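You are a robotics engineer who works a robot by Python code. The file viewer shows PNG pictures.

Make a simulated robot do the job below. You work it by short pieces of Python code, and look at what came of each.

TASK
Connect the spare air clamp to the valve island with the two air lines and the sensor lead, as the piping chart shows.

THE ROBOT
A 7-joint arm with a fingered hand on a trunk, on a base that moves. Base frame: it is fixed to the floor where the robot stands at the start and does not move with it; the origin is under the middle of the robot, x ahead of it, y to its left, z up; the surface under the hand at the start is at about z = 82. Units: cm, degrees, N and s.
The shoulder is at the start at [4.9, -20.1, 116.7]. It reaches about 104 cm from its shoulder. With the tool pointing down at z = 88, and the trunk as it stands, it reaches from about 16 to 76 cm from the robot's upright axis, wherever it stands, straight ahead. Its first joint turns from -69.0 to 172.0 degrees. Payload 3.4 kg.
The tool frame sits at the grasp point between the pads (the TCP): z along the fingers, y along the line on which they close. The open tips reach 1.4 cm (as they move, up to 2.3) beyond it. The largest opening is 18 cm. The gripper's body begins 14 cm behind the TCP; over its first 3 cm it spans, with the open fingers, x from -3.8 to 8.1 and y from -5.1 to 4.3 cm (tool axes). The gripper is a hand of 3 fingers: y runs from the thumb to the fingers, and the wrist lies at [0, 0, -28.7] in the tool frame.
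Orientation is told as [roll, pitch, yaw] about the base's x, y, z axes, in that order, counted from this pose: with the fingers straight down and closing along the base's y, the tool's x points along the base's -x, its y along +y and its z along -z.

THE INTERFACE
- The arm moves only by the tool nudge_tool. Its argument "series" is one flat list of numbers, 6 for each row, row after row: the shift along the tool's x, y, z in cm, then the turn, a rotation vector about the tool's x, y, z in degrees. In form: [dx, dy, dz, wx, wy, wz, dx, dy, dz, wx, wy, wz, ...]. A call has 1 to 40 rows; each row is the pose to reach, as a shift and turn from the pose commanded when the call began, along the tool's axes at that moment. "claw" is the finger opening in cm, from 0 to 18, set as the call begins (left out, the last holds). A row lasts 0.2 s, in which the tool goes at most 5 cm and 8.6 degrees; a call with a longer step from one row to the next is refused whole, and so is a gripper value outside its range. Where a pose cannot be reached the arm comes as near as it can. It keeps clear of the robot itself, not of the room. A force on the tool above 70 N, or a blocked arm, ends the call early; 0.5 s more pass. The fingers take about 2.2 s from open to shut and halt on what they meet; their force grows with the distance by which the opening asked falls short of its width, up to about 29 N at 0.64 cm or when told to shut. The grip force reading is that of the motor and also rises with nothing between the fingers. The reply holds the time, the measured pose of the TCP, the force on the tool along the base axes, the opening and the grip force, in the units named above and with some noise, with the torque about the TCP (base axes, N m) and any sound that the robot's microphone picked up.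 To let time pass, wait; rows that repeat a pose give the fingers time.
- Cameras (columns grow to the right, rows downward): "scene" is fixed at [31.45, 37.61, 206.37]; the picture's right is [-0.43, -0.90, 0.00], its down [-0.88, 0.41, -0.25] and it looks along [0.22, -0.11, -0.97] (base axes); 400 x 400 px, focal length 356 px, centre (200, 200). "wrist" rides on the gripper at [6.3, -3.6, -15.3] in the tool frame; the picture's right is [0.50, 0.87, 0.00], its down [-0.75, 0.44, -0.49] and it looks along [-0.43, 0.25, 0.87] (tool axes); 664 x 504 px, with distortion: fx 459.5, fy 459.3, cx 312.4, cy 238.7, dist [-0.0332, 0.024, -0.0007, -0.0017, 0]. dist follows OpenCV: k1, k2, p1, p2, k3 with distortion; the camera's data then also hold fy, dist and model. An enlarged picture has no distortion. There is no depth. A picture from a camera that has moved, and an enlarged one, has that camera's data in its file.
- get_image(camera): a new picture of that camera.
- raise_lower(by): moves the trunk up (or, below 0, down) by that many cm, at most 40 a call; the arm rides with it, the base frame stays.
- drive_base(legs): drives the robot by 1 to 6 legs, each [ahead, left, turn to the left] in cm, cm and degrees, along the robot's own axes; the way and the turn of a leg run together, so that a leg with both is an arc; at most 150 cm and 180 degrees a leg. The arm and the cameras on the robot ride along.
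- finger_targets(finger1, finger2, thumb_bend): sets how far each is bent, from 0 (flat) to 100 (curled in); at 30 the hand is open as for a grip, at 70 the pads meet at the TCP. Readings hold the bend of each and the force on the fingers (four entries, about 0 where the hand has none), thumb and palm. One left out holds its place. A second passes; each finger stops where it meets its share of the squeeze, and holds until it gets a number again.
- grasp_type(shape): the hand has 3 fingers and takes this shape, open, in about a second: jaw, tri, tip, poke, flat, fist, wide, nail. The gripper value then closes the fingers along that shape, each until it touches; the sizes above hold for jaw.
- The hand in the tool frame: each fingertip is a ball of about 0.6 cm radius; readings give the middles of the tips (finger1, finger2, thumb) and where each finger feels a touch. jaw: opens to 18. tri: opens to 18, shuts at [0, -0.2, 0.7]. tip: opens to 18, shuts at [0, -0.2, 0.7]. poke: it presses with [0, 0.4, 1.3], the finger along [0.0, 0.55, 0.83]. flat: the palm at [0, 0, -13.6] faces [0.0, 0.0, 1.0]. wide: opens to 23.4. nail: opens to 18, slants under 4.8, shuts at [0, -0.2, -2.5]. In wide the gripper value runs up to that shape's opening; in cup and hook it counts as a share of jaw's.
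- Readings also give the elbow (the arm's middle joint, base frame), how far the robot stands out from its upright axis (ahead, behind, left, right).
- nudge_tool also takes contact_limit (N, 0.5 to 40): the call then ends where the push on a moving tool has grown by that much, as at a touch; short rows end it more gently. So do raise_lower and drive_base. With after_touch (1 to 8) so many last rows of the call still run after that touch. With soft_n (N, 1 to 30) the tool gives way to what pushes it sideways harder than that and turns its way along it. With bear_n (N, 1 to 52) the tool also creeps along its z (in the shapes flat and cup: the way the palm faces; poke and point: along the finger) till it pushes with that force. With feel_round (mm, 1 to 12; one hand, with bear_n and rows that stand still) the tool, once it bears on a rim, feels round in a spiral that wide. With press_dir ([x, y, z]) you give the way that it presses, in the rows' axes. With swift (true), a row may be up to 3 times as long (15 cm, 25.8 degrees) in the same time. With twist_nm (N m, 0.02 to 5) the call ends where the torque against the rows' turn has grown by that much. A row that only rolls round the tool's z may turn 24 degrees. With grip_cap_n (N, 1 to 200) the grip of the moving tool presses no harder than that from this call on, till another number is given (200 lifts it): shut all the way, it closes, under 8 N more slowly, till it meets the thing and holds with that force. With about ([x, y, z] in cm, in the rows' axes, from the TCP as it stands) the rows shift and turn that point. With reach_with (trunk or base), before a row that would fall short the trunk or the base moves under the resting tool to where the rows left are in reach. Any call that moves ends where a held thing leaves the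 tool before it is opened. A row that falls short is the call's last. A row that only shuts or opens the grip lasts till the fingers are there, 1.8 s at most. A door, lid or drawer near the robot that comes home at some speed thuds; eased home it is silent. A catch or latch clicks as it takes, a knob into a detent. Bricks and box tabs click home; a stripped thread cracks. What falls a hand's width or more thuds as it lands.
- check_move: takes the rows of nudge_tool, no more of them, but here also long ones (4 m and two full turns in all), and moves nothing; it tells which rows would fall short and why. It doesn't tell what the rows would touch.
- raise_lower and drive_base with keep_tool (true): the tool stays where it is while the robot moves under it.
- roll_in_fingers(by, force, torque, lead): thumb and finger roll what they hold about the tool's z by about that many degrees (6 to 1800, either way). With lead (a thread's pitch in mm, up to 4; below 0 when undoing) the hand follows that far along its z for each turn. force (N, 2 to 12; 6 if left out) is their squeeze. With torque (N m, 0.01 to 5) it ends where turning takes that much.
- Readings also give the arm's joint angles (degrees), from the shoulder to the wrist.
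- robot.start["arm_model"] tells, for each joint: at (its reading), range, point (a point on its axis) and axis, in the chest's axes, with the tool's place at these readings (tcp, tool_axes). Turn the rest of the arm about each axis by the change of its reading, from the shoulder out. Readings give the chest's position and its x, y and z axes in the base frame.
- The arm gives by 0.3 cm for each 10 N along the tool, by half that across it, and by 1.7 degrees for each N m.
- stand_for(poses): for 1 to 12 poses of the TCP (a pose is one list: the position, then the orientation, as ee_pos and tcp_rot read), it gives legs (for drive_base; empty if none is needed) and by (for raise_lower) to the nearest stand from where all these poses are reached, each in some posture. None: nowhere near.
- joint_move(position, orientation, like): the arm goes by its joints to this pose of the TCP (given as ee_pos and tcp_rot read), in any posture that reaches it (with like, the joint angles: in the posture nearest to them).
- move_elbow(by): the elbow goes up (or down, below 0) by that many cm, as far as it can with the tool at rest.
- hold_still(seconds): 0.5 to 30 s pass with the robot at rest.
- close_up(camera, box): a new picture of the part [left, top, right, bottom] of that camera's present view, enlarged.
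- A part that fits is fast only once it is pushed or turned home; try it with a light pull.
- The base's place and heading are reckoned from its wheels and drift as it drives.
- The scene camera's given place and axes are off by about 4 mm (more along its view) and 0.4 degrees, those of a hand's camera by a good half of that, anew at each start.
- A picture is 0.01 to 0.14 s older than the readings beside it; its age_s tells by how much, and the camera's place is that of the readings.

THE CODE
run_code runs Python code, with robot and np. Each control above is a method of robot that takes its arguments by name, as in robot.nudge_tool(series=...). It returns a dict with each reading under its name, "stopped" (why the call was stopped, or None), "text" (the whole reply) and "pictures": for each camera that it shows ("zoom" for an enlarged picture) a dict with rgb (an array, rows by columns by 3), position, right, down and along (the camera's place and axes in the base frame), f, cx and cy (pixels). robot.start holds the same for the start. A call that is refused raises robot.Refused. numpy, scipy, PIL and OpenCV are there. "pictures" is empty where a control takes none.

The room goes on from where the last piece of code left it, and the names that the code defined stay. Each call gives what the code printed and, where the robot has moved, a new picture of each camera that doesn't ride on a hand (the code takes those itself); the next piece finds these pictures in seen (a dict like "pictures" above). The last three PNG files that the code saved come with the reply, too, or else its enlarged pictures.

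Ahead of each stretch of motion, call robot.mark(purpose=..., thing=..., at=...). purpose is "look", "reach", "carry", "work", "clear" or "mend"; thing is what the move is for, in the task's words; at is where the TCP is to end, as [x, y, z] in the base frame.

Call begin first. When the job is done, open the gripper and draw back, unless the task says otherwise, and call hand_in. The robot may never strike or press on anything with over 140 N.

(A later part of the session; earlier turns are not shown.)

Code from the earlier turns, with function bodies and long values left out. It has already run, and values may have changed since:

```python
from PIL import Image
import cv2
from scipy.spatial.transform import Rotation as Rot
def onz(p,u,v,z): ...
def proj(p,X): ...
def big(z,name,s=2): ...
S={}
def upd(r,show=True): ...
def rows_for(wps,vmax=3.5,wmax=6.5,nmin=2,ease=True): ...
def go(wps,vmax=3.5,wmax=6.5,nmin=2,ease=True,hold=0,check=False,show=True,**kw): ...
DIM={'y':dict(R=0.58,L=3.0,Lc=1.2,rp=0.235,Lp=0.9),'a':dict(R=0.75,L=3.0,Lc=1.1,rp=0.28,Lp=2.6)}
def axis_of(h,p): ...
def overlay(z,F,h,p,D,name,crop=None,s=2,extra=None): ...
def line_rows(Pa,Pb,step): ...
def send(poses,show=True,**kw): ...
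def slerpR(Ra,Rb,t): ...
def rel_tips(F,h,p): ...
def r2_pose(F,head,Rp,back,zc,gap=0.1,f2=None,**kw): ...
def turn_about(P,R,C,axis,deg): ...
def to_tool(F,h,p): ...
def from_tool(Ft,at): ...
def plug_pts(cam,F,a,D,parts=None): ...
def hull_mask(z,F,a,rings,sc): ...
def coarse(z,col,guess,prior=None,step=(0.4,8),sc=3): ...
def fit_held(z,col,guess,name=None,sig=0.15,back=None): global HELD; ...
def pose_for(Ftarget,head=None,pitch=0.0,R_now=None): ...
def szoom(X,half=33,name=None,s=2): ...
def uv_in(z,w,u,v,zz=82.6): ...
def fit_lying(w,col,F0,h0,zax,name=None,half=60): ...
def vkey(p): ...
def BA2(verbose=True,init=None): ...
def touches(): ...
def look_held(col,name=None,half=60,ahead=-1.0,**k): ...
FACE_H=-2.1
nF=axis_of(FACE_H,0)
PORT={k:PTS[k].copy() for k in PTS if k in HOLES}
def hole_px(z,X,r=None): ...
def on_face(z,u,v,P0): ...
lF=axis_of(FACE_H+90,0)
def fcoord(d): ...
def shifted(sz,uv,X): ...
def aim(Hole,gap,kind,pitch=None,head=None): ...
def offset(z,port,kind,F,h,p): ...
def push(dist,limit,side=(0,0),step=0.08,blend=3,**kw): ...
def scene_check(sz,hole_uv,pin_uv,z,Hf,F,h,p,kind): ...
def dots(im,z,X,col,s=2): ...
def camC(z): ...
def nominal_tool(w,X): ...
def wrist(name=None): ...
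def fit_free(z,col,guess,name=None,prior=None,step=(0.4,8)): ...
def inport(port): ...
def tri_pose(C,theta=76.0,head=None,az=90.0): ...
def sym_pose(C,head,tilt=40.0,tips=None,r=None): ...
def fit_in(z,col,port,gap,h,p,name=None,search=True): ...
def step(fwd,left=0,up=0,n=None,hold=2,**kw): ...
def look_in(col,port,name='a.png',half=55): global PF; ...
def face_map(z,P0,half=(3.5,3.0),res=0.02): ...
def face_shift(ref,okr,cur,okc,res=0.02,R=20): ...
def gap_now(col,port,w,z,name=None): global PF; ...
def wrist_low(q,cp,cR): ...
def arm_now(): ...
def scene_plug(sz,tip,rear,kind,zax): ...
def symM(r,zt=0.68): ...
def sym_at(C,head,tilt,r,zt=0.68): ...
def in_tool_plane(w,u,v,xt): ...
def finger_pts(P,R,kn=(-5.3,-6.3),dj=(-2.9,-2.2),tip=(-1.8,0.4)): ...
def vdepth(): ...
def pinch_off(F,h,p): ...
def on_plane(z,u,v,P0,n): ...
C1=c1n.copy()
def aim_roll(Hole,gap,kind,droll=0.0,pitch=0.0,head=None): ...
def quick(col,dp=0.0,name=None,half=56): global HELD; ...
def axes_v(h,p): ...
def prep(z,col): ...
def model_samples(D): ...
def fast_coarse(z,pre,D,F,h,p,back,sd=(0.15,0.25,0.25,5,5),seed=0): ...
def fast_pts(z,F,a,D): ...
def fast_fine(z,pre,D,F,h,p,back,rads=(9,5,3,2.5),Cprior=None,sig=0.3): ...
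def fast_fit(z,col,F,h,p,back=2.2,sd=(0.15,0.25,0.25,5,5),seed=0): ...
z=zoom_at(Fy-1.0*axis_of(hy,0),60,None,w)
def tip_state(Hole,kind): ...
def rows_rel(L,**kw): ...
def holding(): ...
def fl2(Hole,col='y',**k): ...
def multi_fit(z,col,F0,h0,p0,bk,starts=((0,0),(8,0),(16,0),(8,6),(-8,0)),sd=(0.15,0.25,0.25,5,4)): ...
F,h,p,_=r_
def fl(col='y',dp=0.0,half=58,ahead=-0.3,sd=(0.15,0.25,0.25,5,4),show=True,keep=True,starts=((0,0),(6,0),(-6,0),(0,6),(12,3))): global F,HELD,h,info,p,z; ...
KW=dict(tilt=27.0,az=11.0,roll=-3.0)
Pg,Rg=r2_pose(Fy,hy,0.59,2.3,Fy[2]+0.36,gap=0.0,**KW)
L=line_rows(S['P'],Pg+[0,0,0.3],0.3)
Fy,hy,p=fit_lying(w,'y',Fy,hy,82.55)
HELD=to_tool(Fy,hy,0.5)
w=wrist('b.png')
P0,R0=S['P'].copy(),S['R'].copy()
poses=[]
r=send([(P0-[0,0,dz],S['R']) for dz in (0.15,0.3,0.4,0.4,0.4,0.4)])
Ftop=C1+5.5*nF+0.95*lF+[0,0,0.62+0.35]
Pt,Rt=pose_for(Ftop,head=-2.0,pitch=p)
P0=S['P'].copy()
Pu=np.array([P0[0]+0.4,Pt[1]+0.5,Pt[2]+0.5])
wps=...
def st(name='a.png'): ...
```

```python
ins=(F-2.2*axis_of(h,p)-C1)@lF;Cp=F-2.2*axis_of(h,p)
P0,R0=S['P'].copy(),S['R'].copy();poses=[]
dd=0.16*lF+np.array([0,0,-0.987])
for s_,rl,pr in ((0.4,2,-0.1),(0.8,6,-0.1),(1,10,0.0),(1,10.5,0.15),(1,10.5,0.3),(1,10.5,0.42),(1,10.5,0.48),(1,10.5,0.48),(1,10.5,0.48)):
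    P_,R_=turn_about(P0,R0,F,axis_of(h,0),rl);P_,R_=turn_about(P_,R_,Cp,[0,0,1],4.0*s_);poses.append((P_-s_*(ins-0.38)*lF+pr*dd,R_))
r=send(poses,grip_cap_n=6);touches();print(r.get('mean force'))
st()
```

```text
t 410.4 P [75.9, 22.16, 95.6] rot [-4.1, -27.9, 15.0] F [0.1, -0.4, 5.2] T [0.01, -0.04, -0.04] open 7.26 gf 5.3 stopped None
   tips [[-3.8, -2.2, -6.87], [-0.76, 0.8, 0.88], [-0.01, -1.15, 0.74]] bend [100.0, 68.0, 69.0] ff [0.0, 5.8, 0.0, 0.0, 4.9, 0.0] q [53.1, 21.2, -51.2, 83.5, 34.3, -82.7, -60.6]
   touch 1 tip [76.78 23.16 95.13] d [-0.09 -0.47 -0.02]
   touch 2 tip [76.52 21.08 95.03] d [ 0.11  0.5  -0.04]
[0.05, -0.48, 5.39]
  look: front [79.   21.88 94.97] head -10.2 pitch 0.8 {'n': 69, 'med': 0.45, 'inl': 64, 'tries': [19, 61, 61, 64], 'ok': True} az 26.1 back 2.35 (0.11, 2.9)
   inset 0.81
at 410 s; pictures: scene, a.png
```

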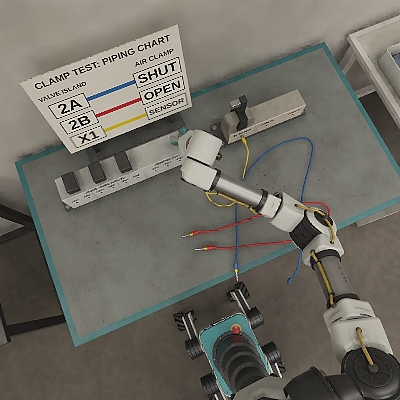

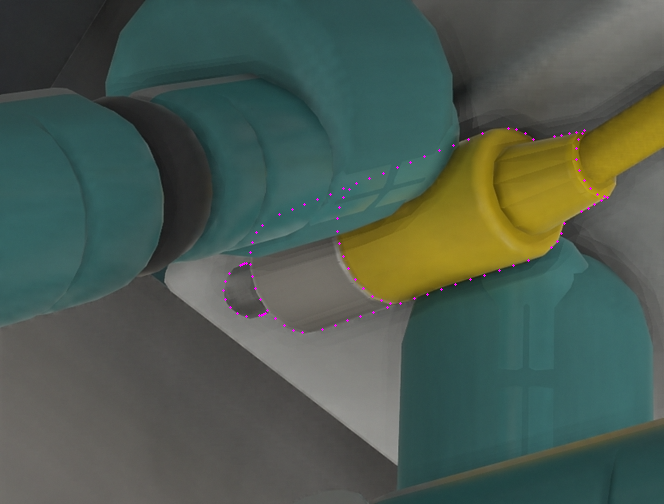

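```python
LOG=[];Hole=np.array([73.95,33.56,87.76])
def hole_now(Hole):
    try:
        Hn=on_face(z,*hole_px(z,Hole),Hole);e=fcoord(Hn-Hole);print('  hole seen',Hn)
        return Hole+0.6*(Hn-Hole) if np.hypot(*e[1:])<0.17 else Hole
    except Exception: return Hole
Pt,Rt=aim_roll(Hole,0.75,'y',droll=-3,pitch=-1.5,head=-6.0);Pt=Pt+[0,0,0.15]
P0,R0=S['P'].copy(),S['R'].copy()
wps=[(P0+[-0.6,0.0,1.15],R0),(np.array([69.3,24.0,96.2]),slerpR(R0,Rt,0.3)),(Pt+[-0.9,-2.0,1.6],Rt),(Pt,Rt)]
robot.mark(purpose='carry',thing='sensor lead plug to X1',at=[float(x) for x in Pt])
go(wps,vmax=3.6,wmax=6,grip_cap_n=9)
ok,d=fl2(Hole,dp=2.0,starts=((6,0),(12,0),(0,0),(-6,2),(6,5),(18,2)))
if ok and d[0]>0.6: Hole=hole_now(Hole);d=tip_state(Hole,'y')
if ok and holding() and (np.hypot(*d[1:])>0.3 or abs(h-FACE_H)>3.5):
    Pt,Rt=aim(Hole,0.4,'y',pitch=min(p,2.0),head=FACE_H)
    send([(S['P']+(Pt-S['P'])*t,slerpR(S['R'],Rt,t)) for t in ((0.5,1.0) if abs(h-FACE_H)<14 else (0.33,0.66,1.0))],show=False);ok,d=fl2(Hole,dp=1.0)
for attempt in range(2):
    if not(ok and holding()): break
    robot.mark(purpose='work',thing='sensor lead plug into X1',at=[float(x) for x in S['P']+1.8*nF])
    g,a_,b_=d;b_-=0.03
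    rows_rel([(g-0.25,a_,b_),(g+0.05,a_,b_),(g+0.35,a_,b_),(g+0.6,a_,b_+0.06)])
    ok,d=fl2(Hole)
    if ok and holding() and d[0]<-0.1 and np.hypot(*d[1:])<0.25:
        up=0.05*max(0,p)
        rows_rel([(0.35,0,0.12+up*.5),(0.65,0,0.22+up),(0.9,0,0.3+up),(1.15,0,0.36+up),(1.35,0,0.4+up)],grip_cap_n=19)
        ok,d=fl2(Hole,sd=(0.3,0.25,0.25,6,6))
        if ok and d[0]<-0.38 and holding(): rows_rel([(-0.4,0,-0.1),(-0.65,0,-0.15)],grip_cap_n=7)
        break
    if ok and holding() and attempt==0: rows_rel([(-0.85,0,-0.06)]);ok,d=fl2(Hole)
for i,(zz,F_,h_,p_) in enumerate(LOG[-3:]): overlay(zz,F_,h_,p_,DIM['y'],'abc'[i]+'.png',s=1)
```

```text
t 412.5 P [69.23, 33.97, 88.37] rot [-6.1, -24.0, 20.1] F [0.9, 0.2, -0.6] T [-0.03, 0.02, 0.02] open 7.26 gf 4.2 stopped None
   tips [[-3.8, -2.2, -6.87], [-0.86, 0.82, 0.9], [-0.01, -1.04, 0.74]] bend [100.0, 67.0, 69.0] ff [0.1, 3.8, 0.0, 0.0, 3.8, 0.0] q [48.0, 13.3, -59.6, 85.5, 27.5, -84.7, -53.5]
  look: front [72.24 33.42 87.47] head -15.1 pitch -0.5 {'n': 58, 'med': 0.11, 'inl': 55, 'tries': [19, 55, 41, 53, 53, 55, 23], 'ok': True} az 35.7 back 2.33 (0.28, 0.7)
  gap/left/up [0.82 0.35 0.3 ]
  hole seen [73.95 33.52 87.81]
  look: front [72.6  33.55 87.95] head -2.3 pitch 0.1 {'n': 62, 'med': 0.43, 'inl': 58, 'tries': [58, 55, 57, 56, 56, 58], 'ok': True} az 36.0 back 2.33 (0.29, 1.1)
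  gap/left/up [ 0.44  0.04 -0.16]
  t 414.6 F [-5.0, -1.1, -0.1] None ff 4.7 5.4 tips [[-0.72, 0.98, 0.85], [0.07, -0.82, 0.69]] None []
  look: front [73.17 33.63 87.87] head -2.5 pitch 3.0 {'n': 46, 'med': 0.47, 'inl': 45, 'tries': [27, 43, 41, 45, 43, 40], 'ok': True} az 35.6 back 2.20 (0.17, 1.2)
  gap/left/up [-0.11 -0.06 -0.12]
  t 415.7 F [-0.3, -0.6, 0.0] None ff 0.0 0.0 tips [[-0.72, 0.58, 0.92], [-0.05, -0.2, 0.49]] stopped in row 4: the held thing left the tool; the commanded pose is now the measured one []
  look: front [73.92 34.17 88.65] head 13.5 pitch 4.4 {'n': 15, 'med': 0.65, 'inl': 11, 'tries': [7, 9, 7, 5, 7, 11], 'ok': False} az 35.6 back 2.28 (-0.11, -12.9)
  gap/left/up [-0.82 -0.81 -0.9 ]
at 416 s; pictures: scene, a.png, b.png, c.png
```

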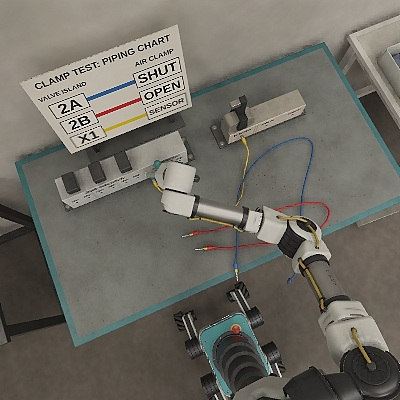

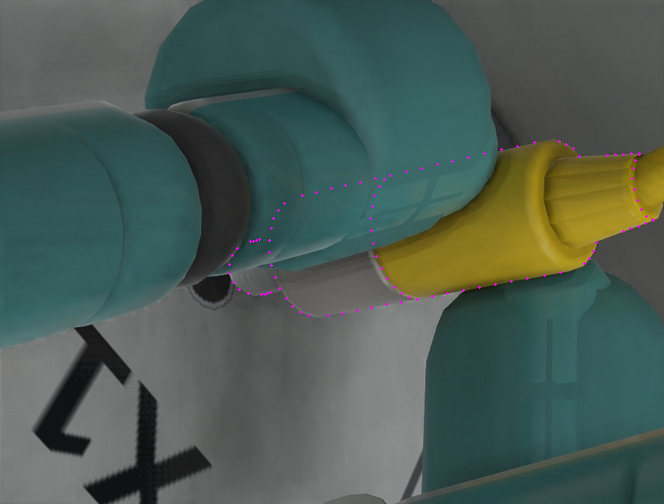

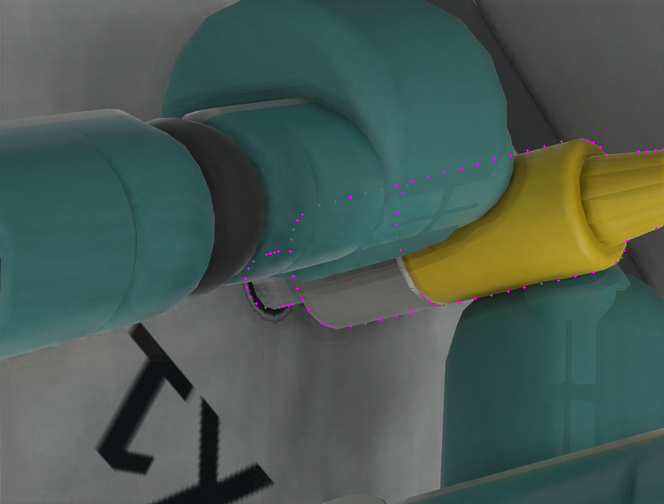

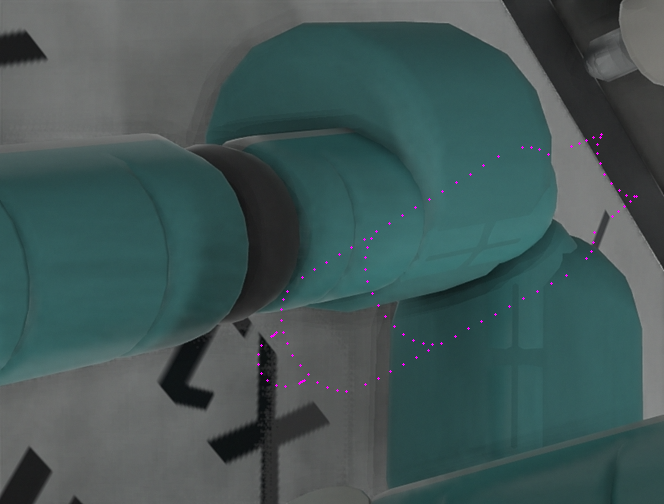

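```python
zz,F_,h_,p_=LOG[-2];a=axis_of(h_,p_)
def crop(zz,box,s,extra=()):
    im=np.asarray(zz['rgb']).astype(float)[box[1]:box[3],box[0]:box[2]];im=np.clip((im-15)*1.9,0,255).astype(np.uint8)
    im=cv2.resize(im,None,fx=s,fy=s,interpolation=cv2.INTER_CUBIC)
    for X,col in extra:
        for u,v in proj(zz,X): cv2.circle(im,(int(round((u-box[0]+.5)*s-.5)),int(round((v-box[1]+.5)*s-.5))),2,col,-1)
    return im
ph=np.linspace(0,2*np.pi,48);ringF=lambda C,r: C+r*(np.outer(np.cos(ph),lF)+np.outer(np.sin(ph),[0,0,1]))
box=(225,240,365,340)
Image.fromarray(crop(zz,box,7)).save('a.png')
Image.fromarray(crop(zz,box,7,[(ringF(Hole,0.31),(0,255,0)),(ringF(Hole,0.265),(0,160,255)),(np.vstack(list(plug_pts(zz,F_,a,DIM['y']).values())),(255,0,255))])).save('b.png')
z0_,F0_,h0_,p0_=LOG[-3];Image.fromarray(crop(z0_,(170,230,310,330),7,[(ringF(Hole,0.31),(0,255,0))])).save('c.png')
print(Hole,F_,zz['position'])
```

```text
[73.95 33.53 87.79] [73.17 33.63 87.87] [ 61.42  24.94 100.05]
at 416 s; pictures: a.png, b.png, c.png
```

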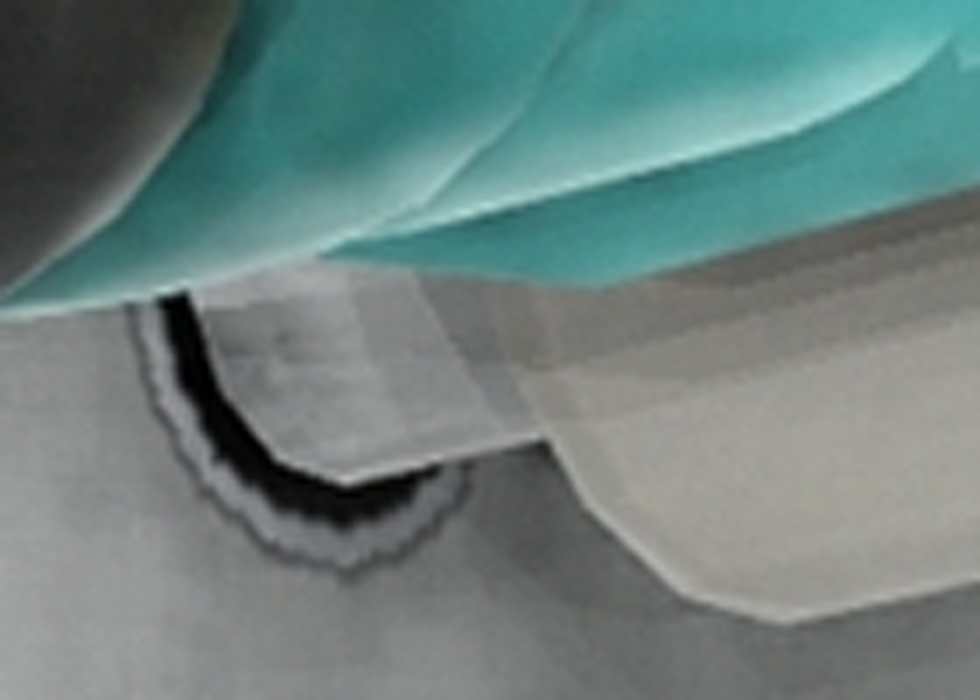

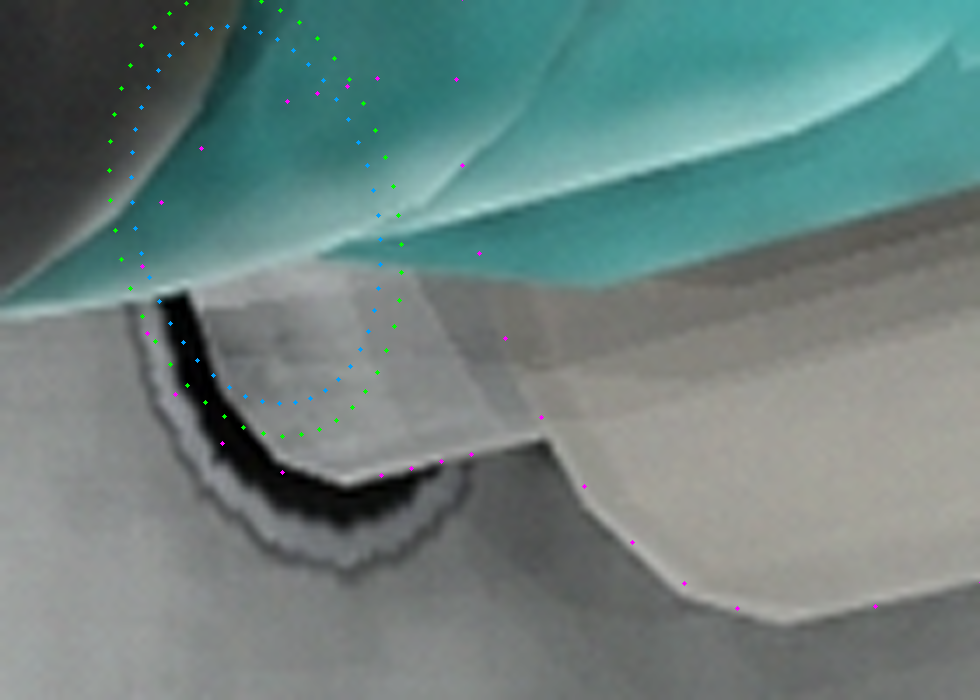

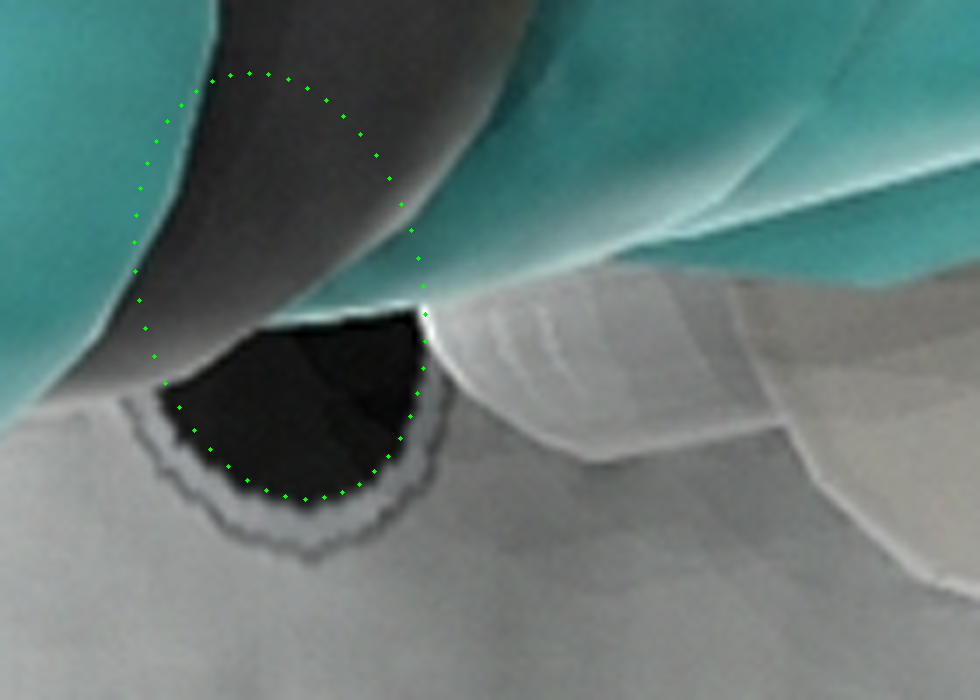

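```python
import time, inspect
w=wrist('a.png')
```

```text
at 416 s; pictures: a.png
```

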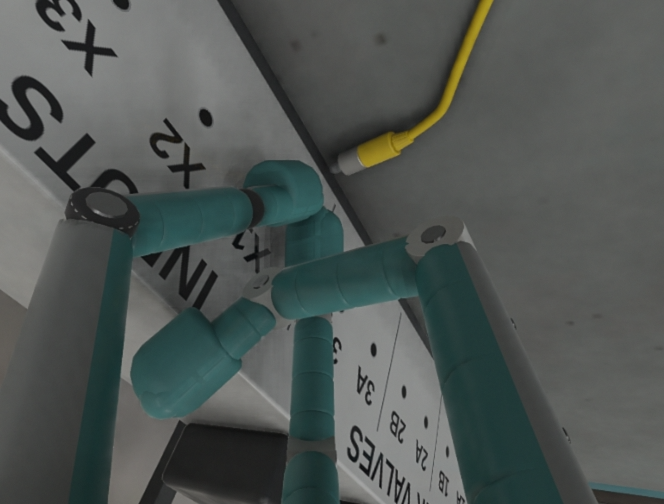

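```python
import linecache
ks=sorted([k for k in linecache.cache if k.startswith('code')],key=lambda k:int(k[4:]))
w=wrist()
A=onz(w,340,164,82.64);B=onz(w,397,144,82.64);print(A,B)
h0=np.degrees(np.arctan2(*(A-B)[[1,0]]))
F,h,p=fit_lying(w,'y',A,h0,82.64,'a.png')
print('to face',fcoord(F-PORT['X1']))
print(S['P'],S['r']['tcp_rot'])
sc=robot.get_image(camera='scene')['pictures']['scene'];big(sc,'b.png',2)
```

```text
[73.08 35.6  82.64] [69.88 35.42 82.64]
lying [72.96 35.79 82.47] 7.1 0.2 {'n': 102, 'med': 0.25, 'sd': array([0.02, 0.02, 0.04, 0.2 , 0.35])} | tips [-1.28 -1.38  5.76 -1.7  -2.4   5.95]
to face [-1.08  2.17 -5.37]
[71.21 33.27 88.82] [-5.6, -24.5, 32.8]
at 416 s; pictures: a.png, b.png
```

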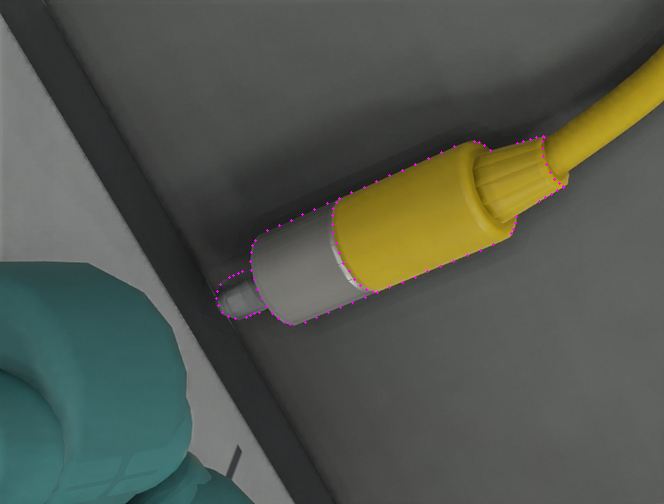

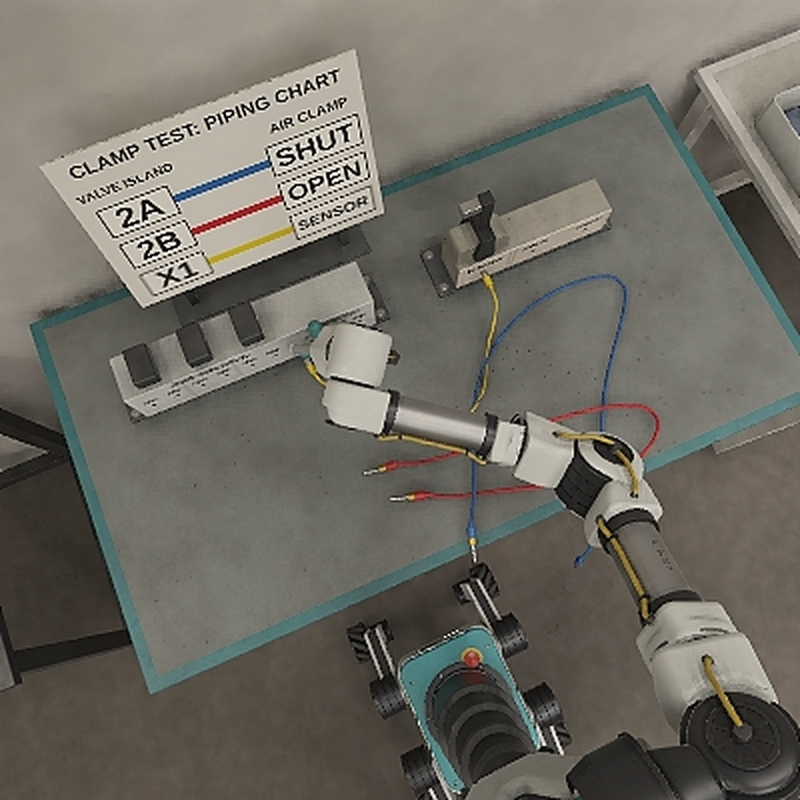

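```python
idx=[k for k in ks if 'SENSOR' in ''.join(linecache.cache[k][2])]
print(idx)
last=[k for k in idx if int(k[4:])<170]
n=int(last[-1][4:])
import re
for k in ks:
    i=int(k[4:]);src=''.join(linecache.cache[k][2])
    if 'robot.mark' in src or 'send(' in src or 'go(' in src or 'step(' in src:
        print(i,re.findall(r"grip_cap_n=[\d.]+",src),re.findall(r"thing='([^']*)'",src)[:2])
```

```text
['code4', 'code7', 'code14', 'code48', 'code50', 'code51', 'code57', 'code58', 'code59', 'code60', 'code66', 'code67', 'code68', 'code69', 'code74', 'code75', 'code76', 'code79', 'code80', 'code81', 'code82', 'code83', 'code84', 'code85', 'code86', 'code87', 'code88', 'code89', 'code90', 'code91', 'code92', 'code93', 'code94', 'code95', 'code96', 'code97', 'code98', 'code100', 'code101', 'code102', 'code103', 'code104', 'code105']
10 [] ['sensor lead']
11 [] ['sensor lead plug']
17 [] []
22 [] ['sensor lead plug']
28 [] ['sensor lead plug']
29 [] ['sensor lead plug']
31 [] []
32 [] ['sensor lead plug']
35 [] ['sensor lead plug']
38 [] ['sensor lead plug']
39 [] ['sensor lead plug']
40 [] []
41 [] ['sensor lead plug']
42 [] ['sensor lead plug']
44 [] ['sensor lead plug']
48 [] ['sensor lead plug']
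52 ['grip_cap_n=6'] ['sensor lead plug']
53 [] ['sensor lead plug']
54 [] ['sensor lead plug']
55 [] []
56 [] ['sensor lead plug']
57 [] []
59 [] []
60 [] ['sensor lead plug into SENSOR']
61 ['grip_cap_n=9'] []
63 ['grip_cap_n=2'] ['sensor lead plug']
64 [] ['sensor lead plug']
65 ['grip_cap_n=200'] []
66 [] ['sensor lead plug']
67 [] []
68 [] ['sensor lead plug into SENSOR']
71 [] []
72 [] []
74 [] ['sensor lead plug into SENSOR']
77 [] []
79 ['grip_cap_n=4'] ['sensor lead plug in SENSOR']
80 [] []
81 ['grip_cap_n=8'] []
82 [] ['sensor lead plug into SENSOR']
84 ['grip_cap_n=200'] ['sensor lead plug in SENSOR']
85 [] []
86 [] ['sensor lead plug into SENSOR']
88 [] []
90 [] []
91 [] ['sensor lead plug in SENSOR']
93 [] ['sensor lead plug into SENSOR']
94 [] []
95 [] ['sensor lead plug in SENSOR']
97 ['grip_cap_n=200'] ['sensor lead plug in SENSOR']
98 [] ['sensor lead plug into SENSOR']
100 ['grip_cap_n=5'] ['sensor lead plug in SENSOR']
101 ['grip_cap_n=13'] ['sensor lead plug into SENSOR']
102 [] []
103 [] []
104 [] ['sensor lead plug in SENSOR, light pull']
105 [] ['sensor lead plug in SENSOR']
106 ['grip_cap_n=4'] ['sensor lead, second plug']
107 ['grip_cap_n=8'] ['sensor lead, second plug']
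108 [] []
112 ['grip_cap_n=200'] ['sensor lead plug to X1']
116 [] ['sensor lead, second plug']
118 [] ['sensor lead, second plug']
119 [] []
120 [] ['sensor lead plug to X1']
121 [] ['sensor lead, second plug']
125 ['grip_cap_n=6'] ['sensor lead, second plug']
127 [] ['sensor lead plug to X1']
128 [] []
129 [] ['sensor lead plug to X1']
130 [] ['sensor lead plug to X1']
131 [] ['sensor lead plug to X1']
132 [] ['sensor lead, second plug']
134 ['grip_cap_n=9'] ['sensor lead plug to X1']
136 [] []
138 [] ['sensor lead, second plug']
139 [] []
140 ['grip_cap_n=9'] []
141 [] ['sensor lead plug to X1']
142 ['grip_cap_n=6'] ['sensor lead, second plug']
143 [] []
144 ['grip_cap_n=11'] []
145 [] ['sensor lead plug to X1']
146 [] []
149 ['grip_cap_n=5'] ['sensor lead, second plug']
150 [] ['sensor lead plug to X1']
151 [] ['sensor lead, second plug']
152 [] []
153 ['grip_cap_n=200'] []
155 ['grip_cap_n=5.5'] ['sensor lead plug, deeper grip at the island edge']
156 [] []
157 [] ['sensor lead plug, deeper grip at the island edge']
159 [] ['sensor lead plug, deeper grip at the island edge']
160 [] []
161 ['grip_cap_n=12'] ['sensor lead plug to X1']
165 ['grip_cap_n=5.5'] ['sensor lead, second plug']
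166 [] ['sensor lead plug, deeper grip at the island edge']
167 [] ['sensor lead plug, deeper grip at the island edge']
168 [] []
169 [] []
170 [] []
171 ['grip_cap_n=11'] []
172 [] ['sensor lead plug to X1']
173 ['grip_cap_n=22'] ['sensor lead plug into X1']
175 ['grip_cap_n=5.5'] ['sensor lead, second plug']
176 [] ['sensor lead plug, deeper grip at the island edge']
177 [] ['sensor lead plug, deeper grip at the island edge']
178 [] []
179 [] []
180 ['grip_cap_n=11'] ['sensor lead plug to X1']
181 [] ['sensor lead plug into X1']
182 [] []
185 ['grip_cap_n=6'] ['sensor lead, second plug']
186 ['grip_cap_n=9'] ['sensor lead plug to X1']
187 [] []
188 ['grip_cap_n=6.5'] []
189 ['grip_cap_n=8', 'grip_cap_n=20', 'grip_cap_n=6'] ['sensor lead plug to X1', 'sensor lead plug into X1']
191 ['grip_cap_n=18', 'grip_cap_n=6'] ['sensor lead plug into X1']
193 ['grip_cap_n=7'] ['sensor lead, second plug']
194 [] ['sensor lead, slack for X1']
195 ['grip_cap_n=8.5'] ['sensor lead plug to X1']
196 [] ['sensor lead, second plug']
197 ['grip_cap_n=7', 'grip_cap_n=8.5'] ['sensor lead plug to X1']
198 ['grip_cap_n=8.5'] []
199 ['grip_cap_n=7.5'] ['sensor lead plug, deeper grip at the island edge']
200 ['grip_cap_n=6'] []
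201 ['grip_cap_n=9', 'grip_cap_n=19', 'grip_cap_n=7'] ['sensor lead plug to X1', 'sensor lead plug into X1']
at 416 s; pictures: none, as the robot has not moved
```

```python
for zz,F_,h_,p_ in LOG: print(F_,round(h_,1),round(p_,1))
w=wrist();Fy,hy,p=fit_lying(w,'y',np.array([72.96,35.79,82.55]),7.1,82.56)
KW=dict(tilt=28.0,az=12.0,roll=-6.0)
Pg,Rg=r2_pose(Fy,hy,0.59,2.3,Fy[2]+0.36,gap=0.0,f2=(-0.5,0.3,0.7),**KW)
robot.mark(purpose='mend',thing='sensor lead, second plug',at=[float(x) for x in Pg])
r=upd(robot.finger_targets(finger1=100,finger2=70.3,thumb_bend=62))
go([(Pg+[0,0,1.4]+0.1*axis_of(hy+90,0),Rg)],vmax=1.4,wmax=6,grip_cap_n=7)
w=wrist();Fy,hy,p=fit_lying(w,'y',Fy,hy,82.56,'a.png')
```

```text
[72.24 33.42 87.47] -15.1 -0.5
[72.6  33.55 87.95] -2.3 0.1
[73.17 33.63 87.87] -2.5 3.0
[73.92 34.17 88.65] 13.5 4.4
lying [72.96 35.79 82.47] 7.0 0.3 {'n': 102, 'med': 0.26, 'sd': array([0.02, 0.02, 0.04, 0.2 , 0.35])} | tips [-1.27 -1.38  5.76 -1.69 -2.4   5.95]
t 417.2 P [71.16, 33.41, 88.96] rot [-5.6, -24.5, 32.8] F [-0.5, 0.4, -0.4] T [0.0, 0.0, 0.01] open 7.11 gf 0.0 stopped None
   tips [[-3.8, -2.2, -6.87], [-0.62, 0.31, 0.78], [0.04, -2.43, 0.77]] bend [100.0, 70.0, 62.0] ff [0.0, 0.1, 0.0, 0.0, 0.1, 0.0] q [50.6, 16.1, -59.3, 83.6, 35.7, -78.8, -68.5]
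t 419.0 P [69.84, 36.26, 84.68] rot [-12.9, -26.0, 23.6] F [0.9, 0.5, 0.0] T [-0.01, -0.01, -0.02] open 7.1 gf 0.0 stopped None
   tips [[-3.8, -2.2, -6.87], [-0.62, 0.31, 0.78], [0.04, -2.43, 0.77]] bend [100.0, 70.0, 62.0] ff [0.0, 0.0, 0.0, 0.0, 0.1, 0.0] q [47.0, 8.9, -65.2, 78.5, 19.2, -80.4, -51.5]
lying [72.9  35.9  82.67] 7.0 0.7 {'n': 107, 'med': 0.22, 'sd': array([0.03, 0.01, 0.03, 0.08, 0.23])} | tips [-2.09  1.17  1.68 -2.15 -1.64  1.94]
at 419 s; pictures: scene, a.png
```

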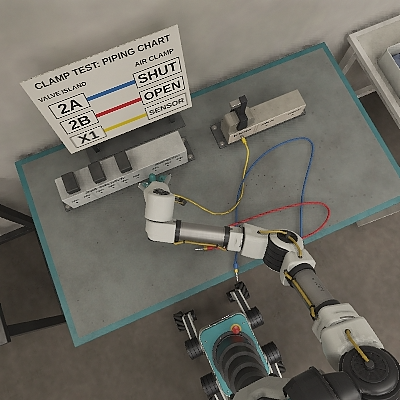

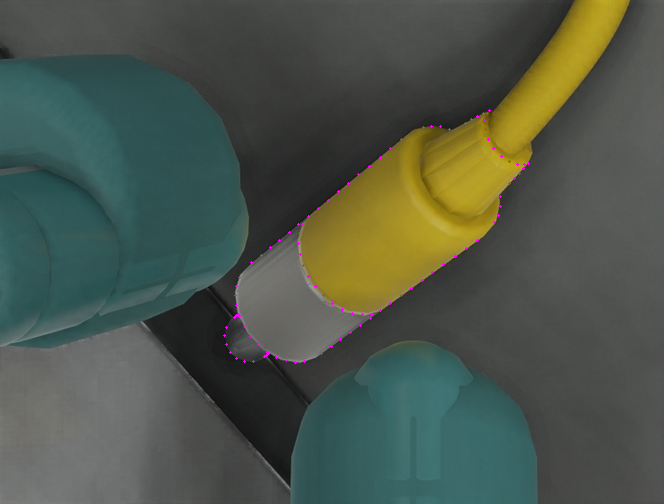

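```python
Pg,Rg=r2_pose(Fy,hy,0.59,2.3,82.56+0.36,gap=0.0,**KW)
robot.mark(purpose='reach',thing='sensor lead, second plug',at=[float(x) for x in Pg])
L=line_rows(S['P'],Pg+[0,0,0.3],0.3)
send([(q,slerpR(S['R'],Rg,(i+1)/len(L))) for i,q in enumerate(L)]+[(q,Rg) for q in line_rows(Pg+[0,0,0.3],Pg-[0,0,0.5],0.08)],contact_limit=1.8);touches()
w=wrist();Fy,hy,p=fit_lying(w,'y',Fy,hy,82.57)
r=upd(robot.finger_targets(finger1=100,finger2=70.3,thumb_bend=70)); print(r.get('mean force'));touches()
w=wrist();HELD=to_tool(Fy,hy,0.5)
fl();overlay(z,F,h,p,DIM['y'],'a.png',s=1)
```

```text
t 422.1 P [69.67, 36.3, 83.26] rot [-12.4, -25.5, 22.9] F [0.4, -0.9, 1.9] T [0.01, -0.01, -0.01] open 7.1 gf 0.5 stopped stopped in row 13: the force on the tool changed by as much as was asked; the commanded pose now lies on the row's line, as far along as the tool got
   tips [[-3.8, -2.2, -6.87], [-0.61, 0.55, 0.69], [0.04, -2.43, 0.77]] bend [100.0, 69.0, 62.0] ff [0.1, 1.6, 0.1, 0.0, 0.0, 0.0] q [46.3, 8.5, -65.5, 76.8, 19.0, -79.1, -51.1]
   touch 1 tip [70.34 37.01 82.81] d [ 0.07  0.13 -0.83]
lying [72.85 35.83 82.64] 7.1 0.5 {'n': 106, 'med': 0.22, 'sd': array([0.03, 0.01, 0.02, 0.08, 0.21])} | tips [-2.41  1.45  0.24 -2.4  -1.59  0.47]
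t 423.5 P [69.69, 36.28, 83.29] rot [-12.5, -25.5, 22.9] F [0.2, -1.3, 2.0] T [-0.03, -0.05, -0.02] open 7.25 gf 3.0 stopped None
   tips [[-3.8, -2.2, -6.87], [-0.73, 0.73, 0.76], [0.02, -1.24, 0.97]] bend [100.0, 68.0, 69.0] ff [0.0, 2.1, 0.1, 0.1, 3.1, 0.0] q [46.4, 8.5, -65.5, 76.8, 19.0, -79.1, -51.1]
[0.16, -0.1, 1.37]
   touch 1 tip [70.44 37.19 82.79] d [-0.09 -0.42 -0.19]
   touch 2 tip [70.5  35.08 82.67] d [-0.08  0.33 -0.24]
  look: front [72.83 36.06 82.59] head -2.5 pitch 0.9 {'n': 69, 'med': 0.42, 'inl': 64, 'tries': [22, 64], 'ok': True} az 22.5 back 2.44 (0.23, 3.4)
at 424 s; pictures: scene, a.png
```

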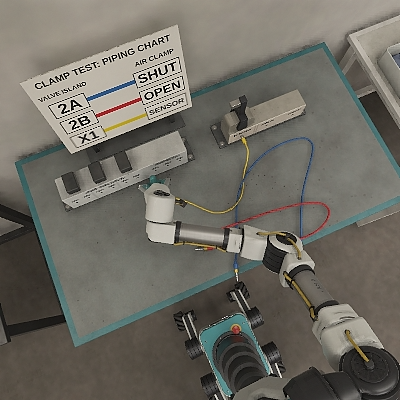

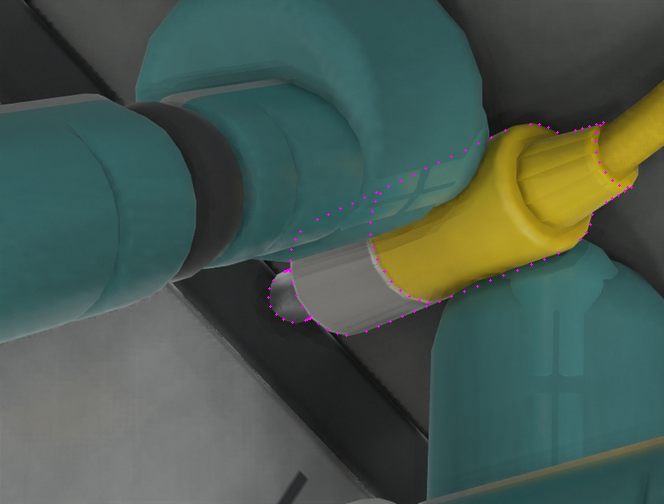

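```python
P0=S['P'].copy()
r=send([(P0-[0,0,0.1],S['R'])]*2,grip_cap_n=8.5);touches()
r=upd(robot.finger_targets(finger1=100,finger2=71.3,thumb_bend=71.3));touches()
fl()
P0=S['P'].copy()
r=send([(P0-[0,0,dz],S['R']) for dz in (0.15,0.3,0.3,0.3,0.3)]);touches();print(r.get('mean force'))
fl();overlay(z,F,h,p,DIM['y'],'a.png',s=1)
```

```text
t 424.4 P [69.65, 36.35, 83.36] rot [-12.4, -25.6, 23.1] F [-0.5, -0.5, 2.7] T [0.02, -0.04, -0.01] open 7.21 gf 6.4 stopped None
   tips [[-3.8, -2.2, -6.87], [-0.91, 0.71, 0.9], [-0.03, -1.11, 0.83]] bend [100.0, 68.0, 69.0] ff [0.0, 6.6, 0.0, 0.1, 6.3, 0.1] q [46.4, 8.4, -65.5, 76.7, 19.0, -79.0, -51.1]
   touch 1 tip [70.62 37.31 82.82] d [-0.13 -0.26 -0.13]
   touch 2 tip [70.4  35.3  82.86] d [ 0.07  0.42 -0.04]
t 425.3 P [69.66, 36.36, 83.34] rot [-12.4, -25.6, 22.9] F [0.6, -1.4, 2.6] T [-0.04, -0.02, -0.02] open 7.2 gf 6.9 stopped None
   tips [[-3.8, -2.2, -6.87], [-0.91, 0.71, 0.9], [0.02, -0.97, 0.86]] bend [100.0, 68.0, 69.0] ff [0.1, 6.6, 0.0, 0.0, 7.0, 0.0] q [46.4, 8.4, -65.5, 76.6, 18.9, -79.0, -51.0]
   touch 1 tip [70.63 37.31 82.8 ] d [-0.16 -0.27 -0.18]
   touch 2 tip [70.34 35.42 82.76] d [0.09 0.33 0.06]
  look: front [72.87 36.02 82.56] head -9.2 pitch 0.9 {'n': 60, 'med': 0.1, 'inl': 59, 'tries': [27, 57, 58, 59, 58, 27], 'ok': True} az 30.0 back 2.41 (0.21, 1.2)
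t 426.4 P [69.58, 36.44, 83.25] rot [-12.8, -25.8, 23.2] F [-0.8, -2.0, 7.7] T [-0.03, -0.04, 0.01] open 7.2 gf 9.2 stopped None
   tips [[-3.8, -2.2, -6.87], [-0.91, 0.71, 0.9], [0.02, -0.97, 0.86]] bend [100.0, 68.0, 69.0] ff [0.1, 9.4, 0.0, 0.0, 9.0, 0.1] q [46.3, 8.3, -65.7, 76.4, 18.6, -78.8, -51.0]
   touch 1 tip [70.55 37.39 82.71] d [-0.03 -0.24 -0.26]
   touch 2 tip [70.26 35.5  82.68] d [0.14 0.22 0.01]
[-0.53, -1.07, 7.13]
  look: front [72.84 36.01 82.47] head -9.3 pitch 0.8 {'n': 60, 'med': 0.06, 'inl': 58, 'tries': [56, 58, 57, 58, 58, 27], 'ok': True} az 30.2 back 2.41 (0.17, 1.0)
at 426 s; pictures: scene, a.png
```

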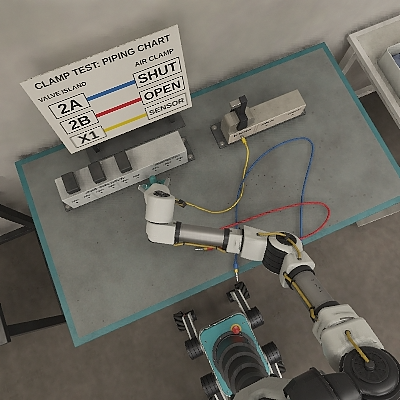

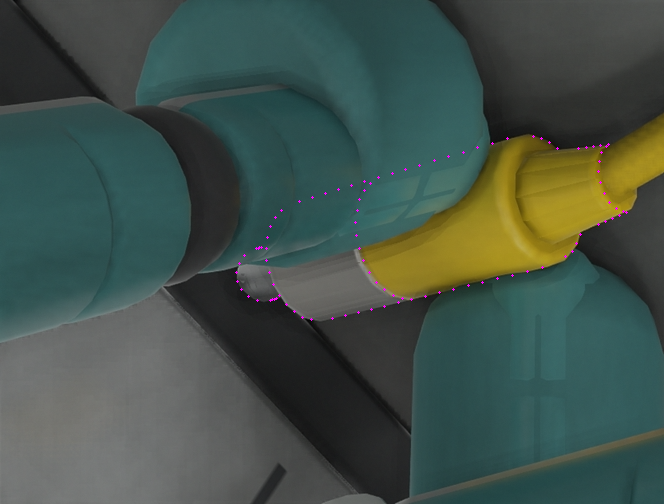

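```python
fl();print(rel_tips(F,h,p)[1:], vdepth())
r=upd(robot.hold_still(seconds=1.0));touches();print(r.get('mean force'))
fl();print(rel_tips(F,h,p)[1:], vdepth());overlay(z,F,h,p,DIM['y'],'a.png',s=1)
w=wrist('b.png')
```

```text
look: front [72.85 36.02 82.46] head -9.4 pitch 0.9 {'n': 60, 'med': 0.08, 'inl': 58, 'tries': [56, 58, 57, 58, 56, 57], 'ok': True} az 30.3 back 2.42 (0.19, 1.0)
[[-2.43  0.96  0.2 ]
 [-2.41 -0.96  0.17]] 0.85
t 427.4 P [69.58, 36.44, 83.25] rot [-12.8, -25.8, 23.2] F [0.0, -1.3, 8.0] T [-0.02, -0.05, 0.0] open 7.2 gf 8.6 stopped None
   tips [[-3.8, -2.2, -6.87], [-0.91, 0.71, 0.9], [0.02, -0.97, 0.86]] bend [100.0, 68.0, 69.0] ff [0.1, 9.4, 0.0, 0.0, 8.9, 0.0] q [46.4, 8.3, -65.7, 76.4, 18.6, -78.8, -51.0]
   touch 1 tip [70.55 37.39 82.71] d [-0.08 -0.2  -0.26]
   touch 2 tip [70.26 35.5  82.68] d [ 0.1   0.23 -0.12]
[-0.47, -0.85, 7.72]
  look: front [72.85 36.02 82.45] head -9.5 pitch 1.0 {'n': 62, 'med': 0.03, 'inl': 58, 'tries': [56, 57, 58, 57, 57, 57], 'ok': True} az 30.4 back 2.43 (0.2, 0.9)
[[-2.44  0.95  0.21]
 [-2.42 -0.97  0.18]] 0.85
at 427 s; pictures: scene, a.png, b.png
```

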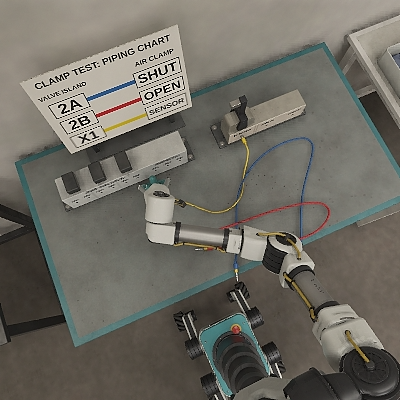

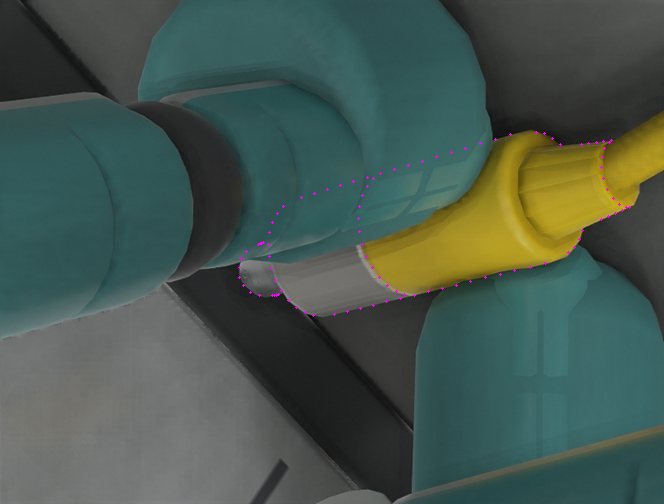

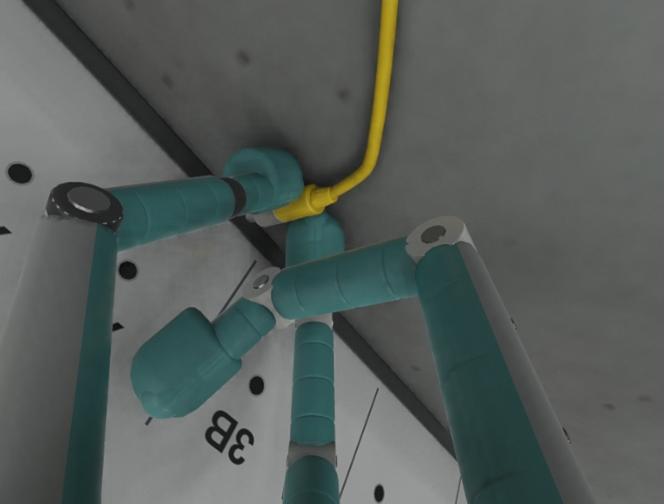

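```python
def hop_plan(head=-2.0,dz=0.35,kind='y'):
    D=DIM[kind]
    Ftop=C1+5.5*nF+0.95*lF+[0,0,D['R']+0.03+dz]
    Pt,Rt=pose_for(Ftop,head=head,pitch=p)
    P0=S['P'].copy();F0=from_tool(*HELD)[0];Pu=np.array([P0[0]+(71.6-F0[0]),Pt[1]+0.5,Pt[2]+0.5])
    wps=[(P0+[-0.5,-0.3,1.6],S['R']),(Pu+[-0.2,2.5,-3.0],slerpR(S['R'],Rt,0.6)),(Pu+[1.0,0,0.5],slerpR(S['R'],Rt,0.8)),(Pt+[-0.8,0,0.8],Rt),(Pt,Rt)]
    for rw in rows_for(wps,4.2,6):
        R_=S['R']@Rot.from_rotvec(np.radians(rw[3:])).as_matrix();X=S['P']+S['R']@rw[:3]+R_@(HELD[0]+D['Lp']*HELD[1]);print(X.round(1),'gap %.1f'%((C1-X)@nF))
    return wps,Pt,Rt
wps,Pt,Rt=hop_plan()
go(wps,vmax=4.2,wmax=6,check=True)
```

```text
[73.3 35.6 83.8] gap 0.7
[73.  34.5 85.8] gap 1.0
[72.6 31.7 88.1] gap 1.3
[72.4 28.3 90.3] gap 1.4
[72.3 25.3 92.6] gap 1.3
[73.1 23.  96. ] gap 0.5
[75.9 22.4 96.3] gap -2.3
[78.9 22.3 96.2] gap -5.3
[79.9 22.3 95.4] gap -6.4
9 every row is in reach
fingertips at the last pose, as now bent (base frame): [[76.4, 21.9, 103.9], [76.6, 23.3, 95.3], [76.6, 21.4, 95.3]]
at 427 s; pictures: scene
```

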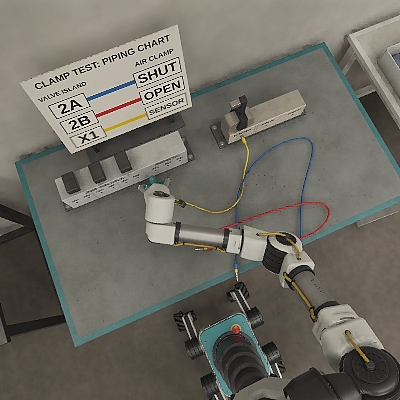

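```python
robot.mark(purpose='mend',thing='sensor lead plug, deeper grip at the island edge',at=[float(x) for x in Pt])
go(wps,vmax=4.2,wmax=6,grip_cap_n=7.5);touches()
st();print(rel_tips(F,h,p)[1:],vdepth())
```

```text
t 429.7 P [75.75, 22.25, 95.87] rot [-12.6, -25.4, 30.7] F [-0.7, 0.0, -0.1] T [0.01, -0.02, 0.02] open 7.2 gf 4.8 stopped None
   tips [[-3.8, -2.2, -6.87], [-0.92, 0.78, 0.79], [0.02, -0.97, 0.86]] bend [100.0, 67.0, 69.0] ff [0.0, 4.6, 0.1, 0.0, 4.5, 0.0] q [55.2, 22.7, -55.4, 84.4, 35.6, -82.5, -71.7]
   touch 1 tip [76.51 23.39 95.41] d [ 0.07 -0.4  -0.07]
   touch 2 tip [76.55 21.4  95.29] d [ 0.07  0.44 -0.04]
  look: front [79.03 22.1  94.93] head -6.3 pitch 1.0 {'n': 56, 'med': 0.05, 'inl': 52, 'tries': [50, 50, 49, 51, 52, 49], 'ok': True} az 35.2 back 2.49 (0.38, 3.6)
   inset 0.89
[[-2.62  0.9   0.44]
 [-2.37 -1.07  0.32]] 0.98
at 430 s; pictures: scene, a.png
```

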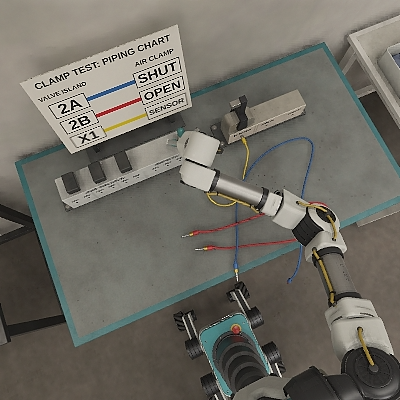

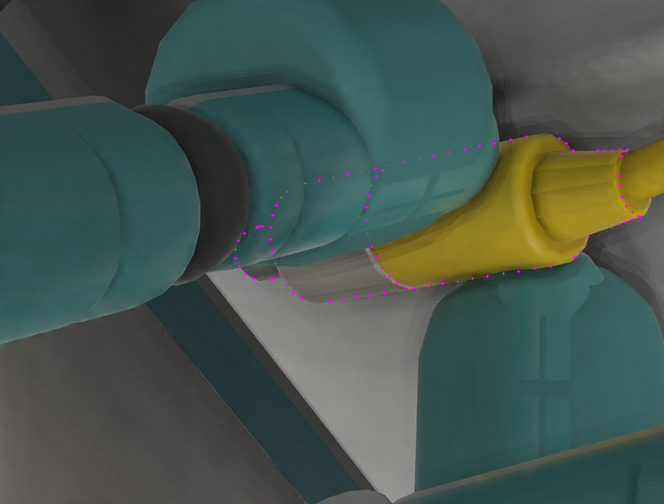

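```python
st()
Cp=F-2.4*axis_of(h,p);ins=(Cp-C1)@lF;off0,ang0=pinch_off(F,h,p)
P0,R0=S['P'].copy(),S['R'].copy();poses=[]
dd=0.16*lF+np.array([0,0,-0.987]);RL=12.5-ang0;dy=np.clip(FACE_H-h,-6,6);k=(off0+0.14)/0.48
for s_,rl,pr in ((0.4,0.2,0.0),(0.8,0.6,0.0),(1,0.95,0.05),(1,1,0.18),(1,1,0.32),(1,1,0.42),(1,1,0.48),(1,1,0.48),(1,1,0.48)):
    P_,R_=turn_about(P0,R0,F,axis_of(h,0),rl*RL);P_,R_=turn_about(P_,R_,Cp,[0,0,1],dy*s_);poses.append((P_-s_*(ins-0.40)*lF+k*pr*dd,R_))
r=send(poses,grip_cap_n=6.5);touches();print(r.get('mean force'))
st();print(rel_tips(F,h,p)[1:],vdepth())
```

```text
look: front [79.04 22.1  94.92] head -6.3 pitch 1.0 {'n': 57, 'med': 0.17, 'inl': 55, 'tries': [55, 53, 51, 51, 53, 53], 'ok': True} az 35.3 back 2.50 (0.39, 3.6)
   inset 0.89
t 431.7 P [75.84, 21.58, 95.55] rot [-4.6, -30.9, 31.3] F [0.1, 0.7, 6.5] T [0.02, -0.05, -0.02] open 7.2 gf 5.7 stopped None
   tips [[-3.8, -2.2, -6.87], [-1.1, 0.75, 0.86], [-0.04, -0.82, 0.69]] bend [100.0, 66.0, 69.0] ff [0.0, 6.4, 0.0, 0.1, 4.7, 0.0] q [52.1, 26.9, -50.3, 86.2, 43.1, -75.0, -77.6]
   touch 1 tip [76.7  22.89 95.33] d [ 0.01 -0.32 -0.1 ]
   touch 2 tip [76.6  21.02 95.04] d [-0.02  0.31 -0.02]
[-0.51, 0.63, 6.08]
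  look: front [79.15 21.66 95.03] head -8.3 pitch 0.8 {'n': 56, 'med': 0.42, 'inl': 54, 'tries': [20, 54, 53, 51, 51, 52], 'ok': True} az 42.0 back 2.42 (0.22, 9.1)
   inset 0.53
[[-2.5   0.81  0.35]
 [-2.34 -1.06  0.05]] 0.73
at 432 s; pictures: scene, a.png
```

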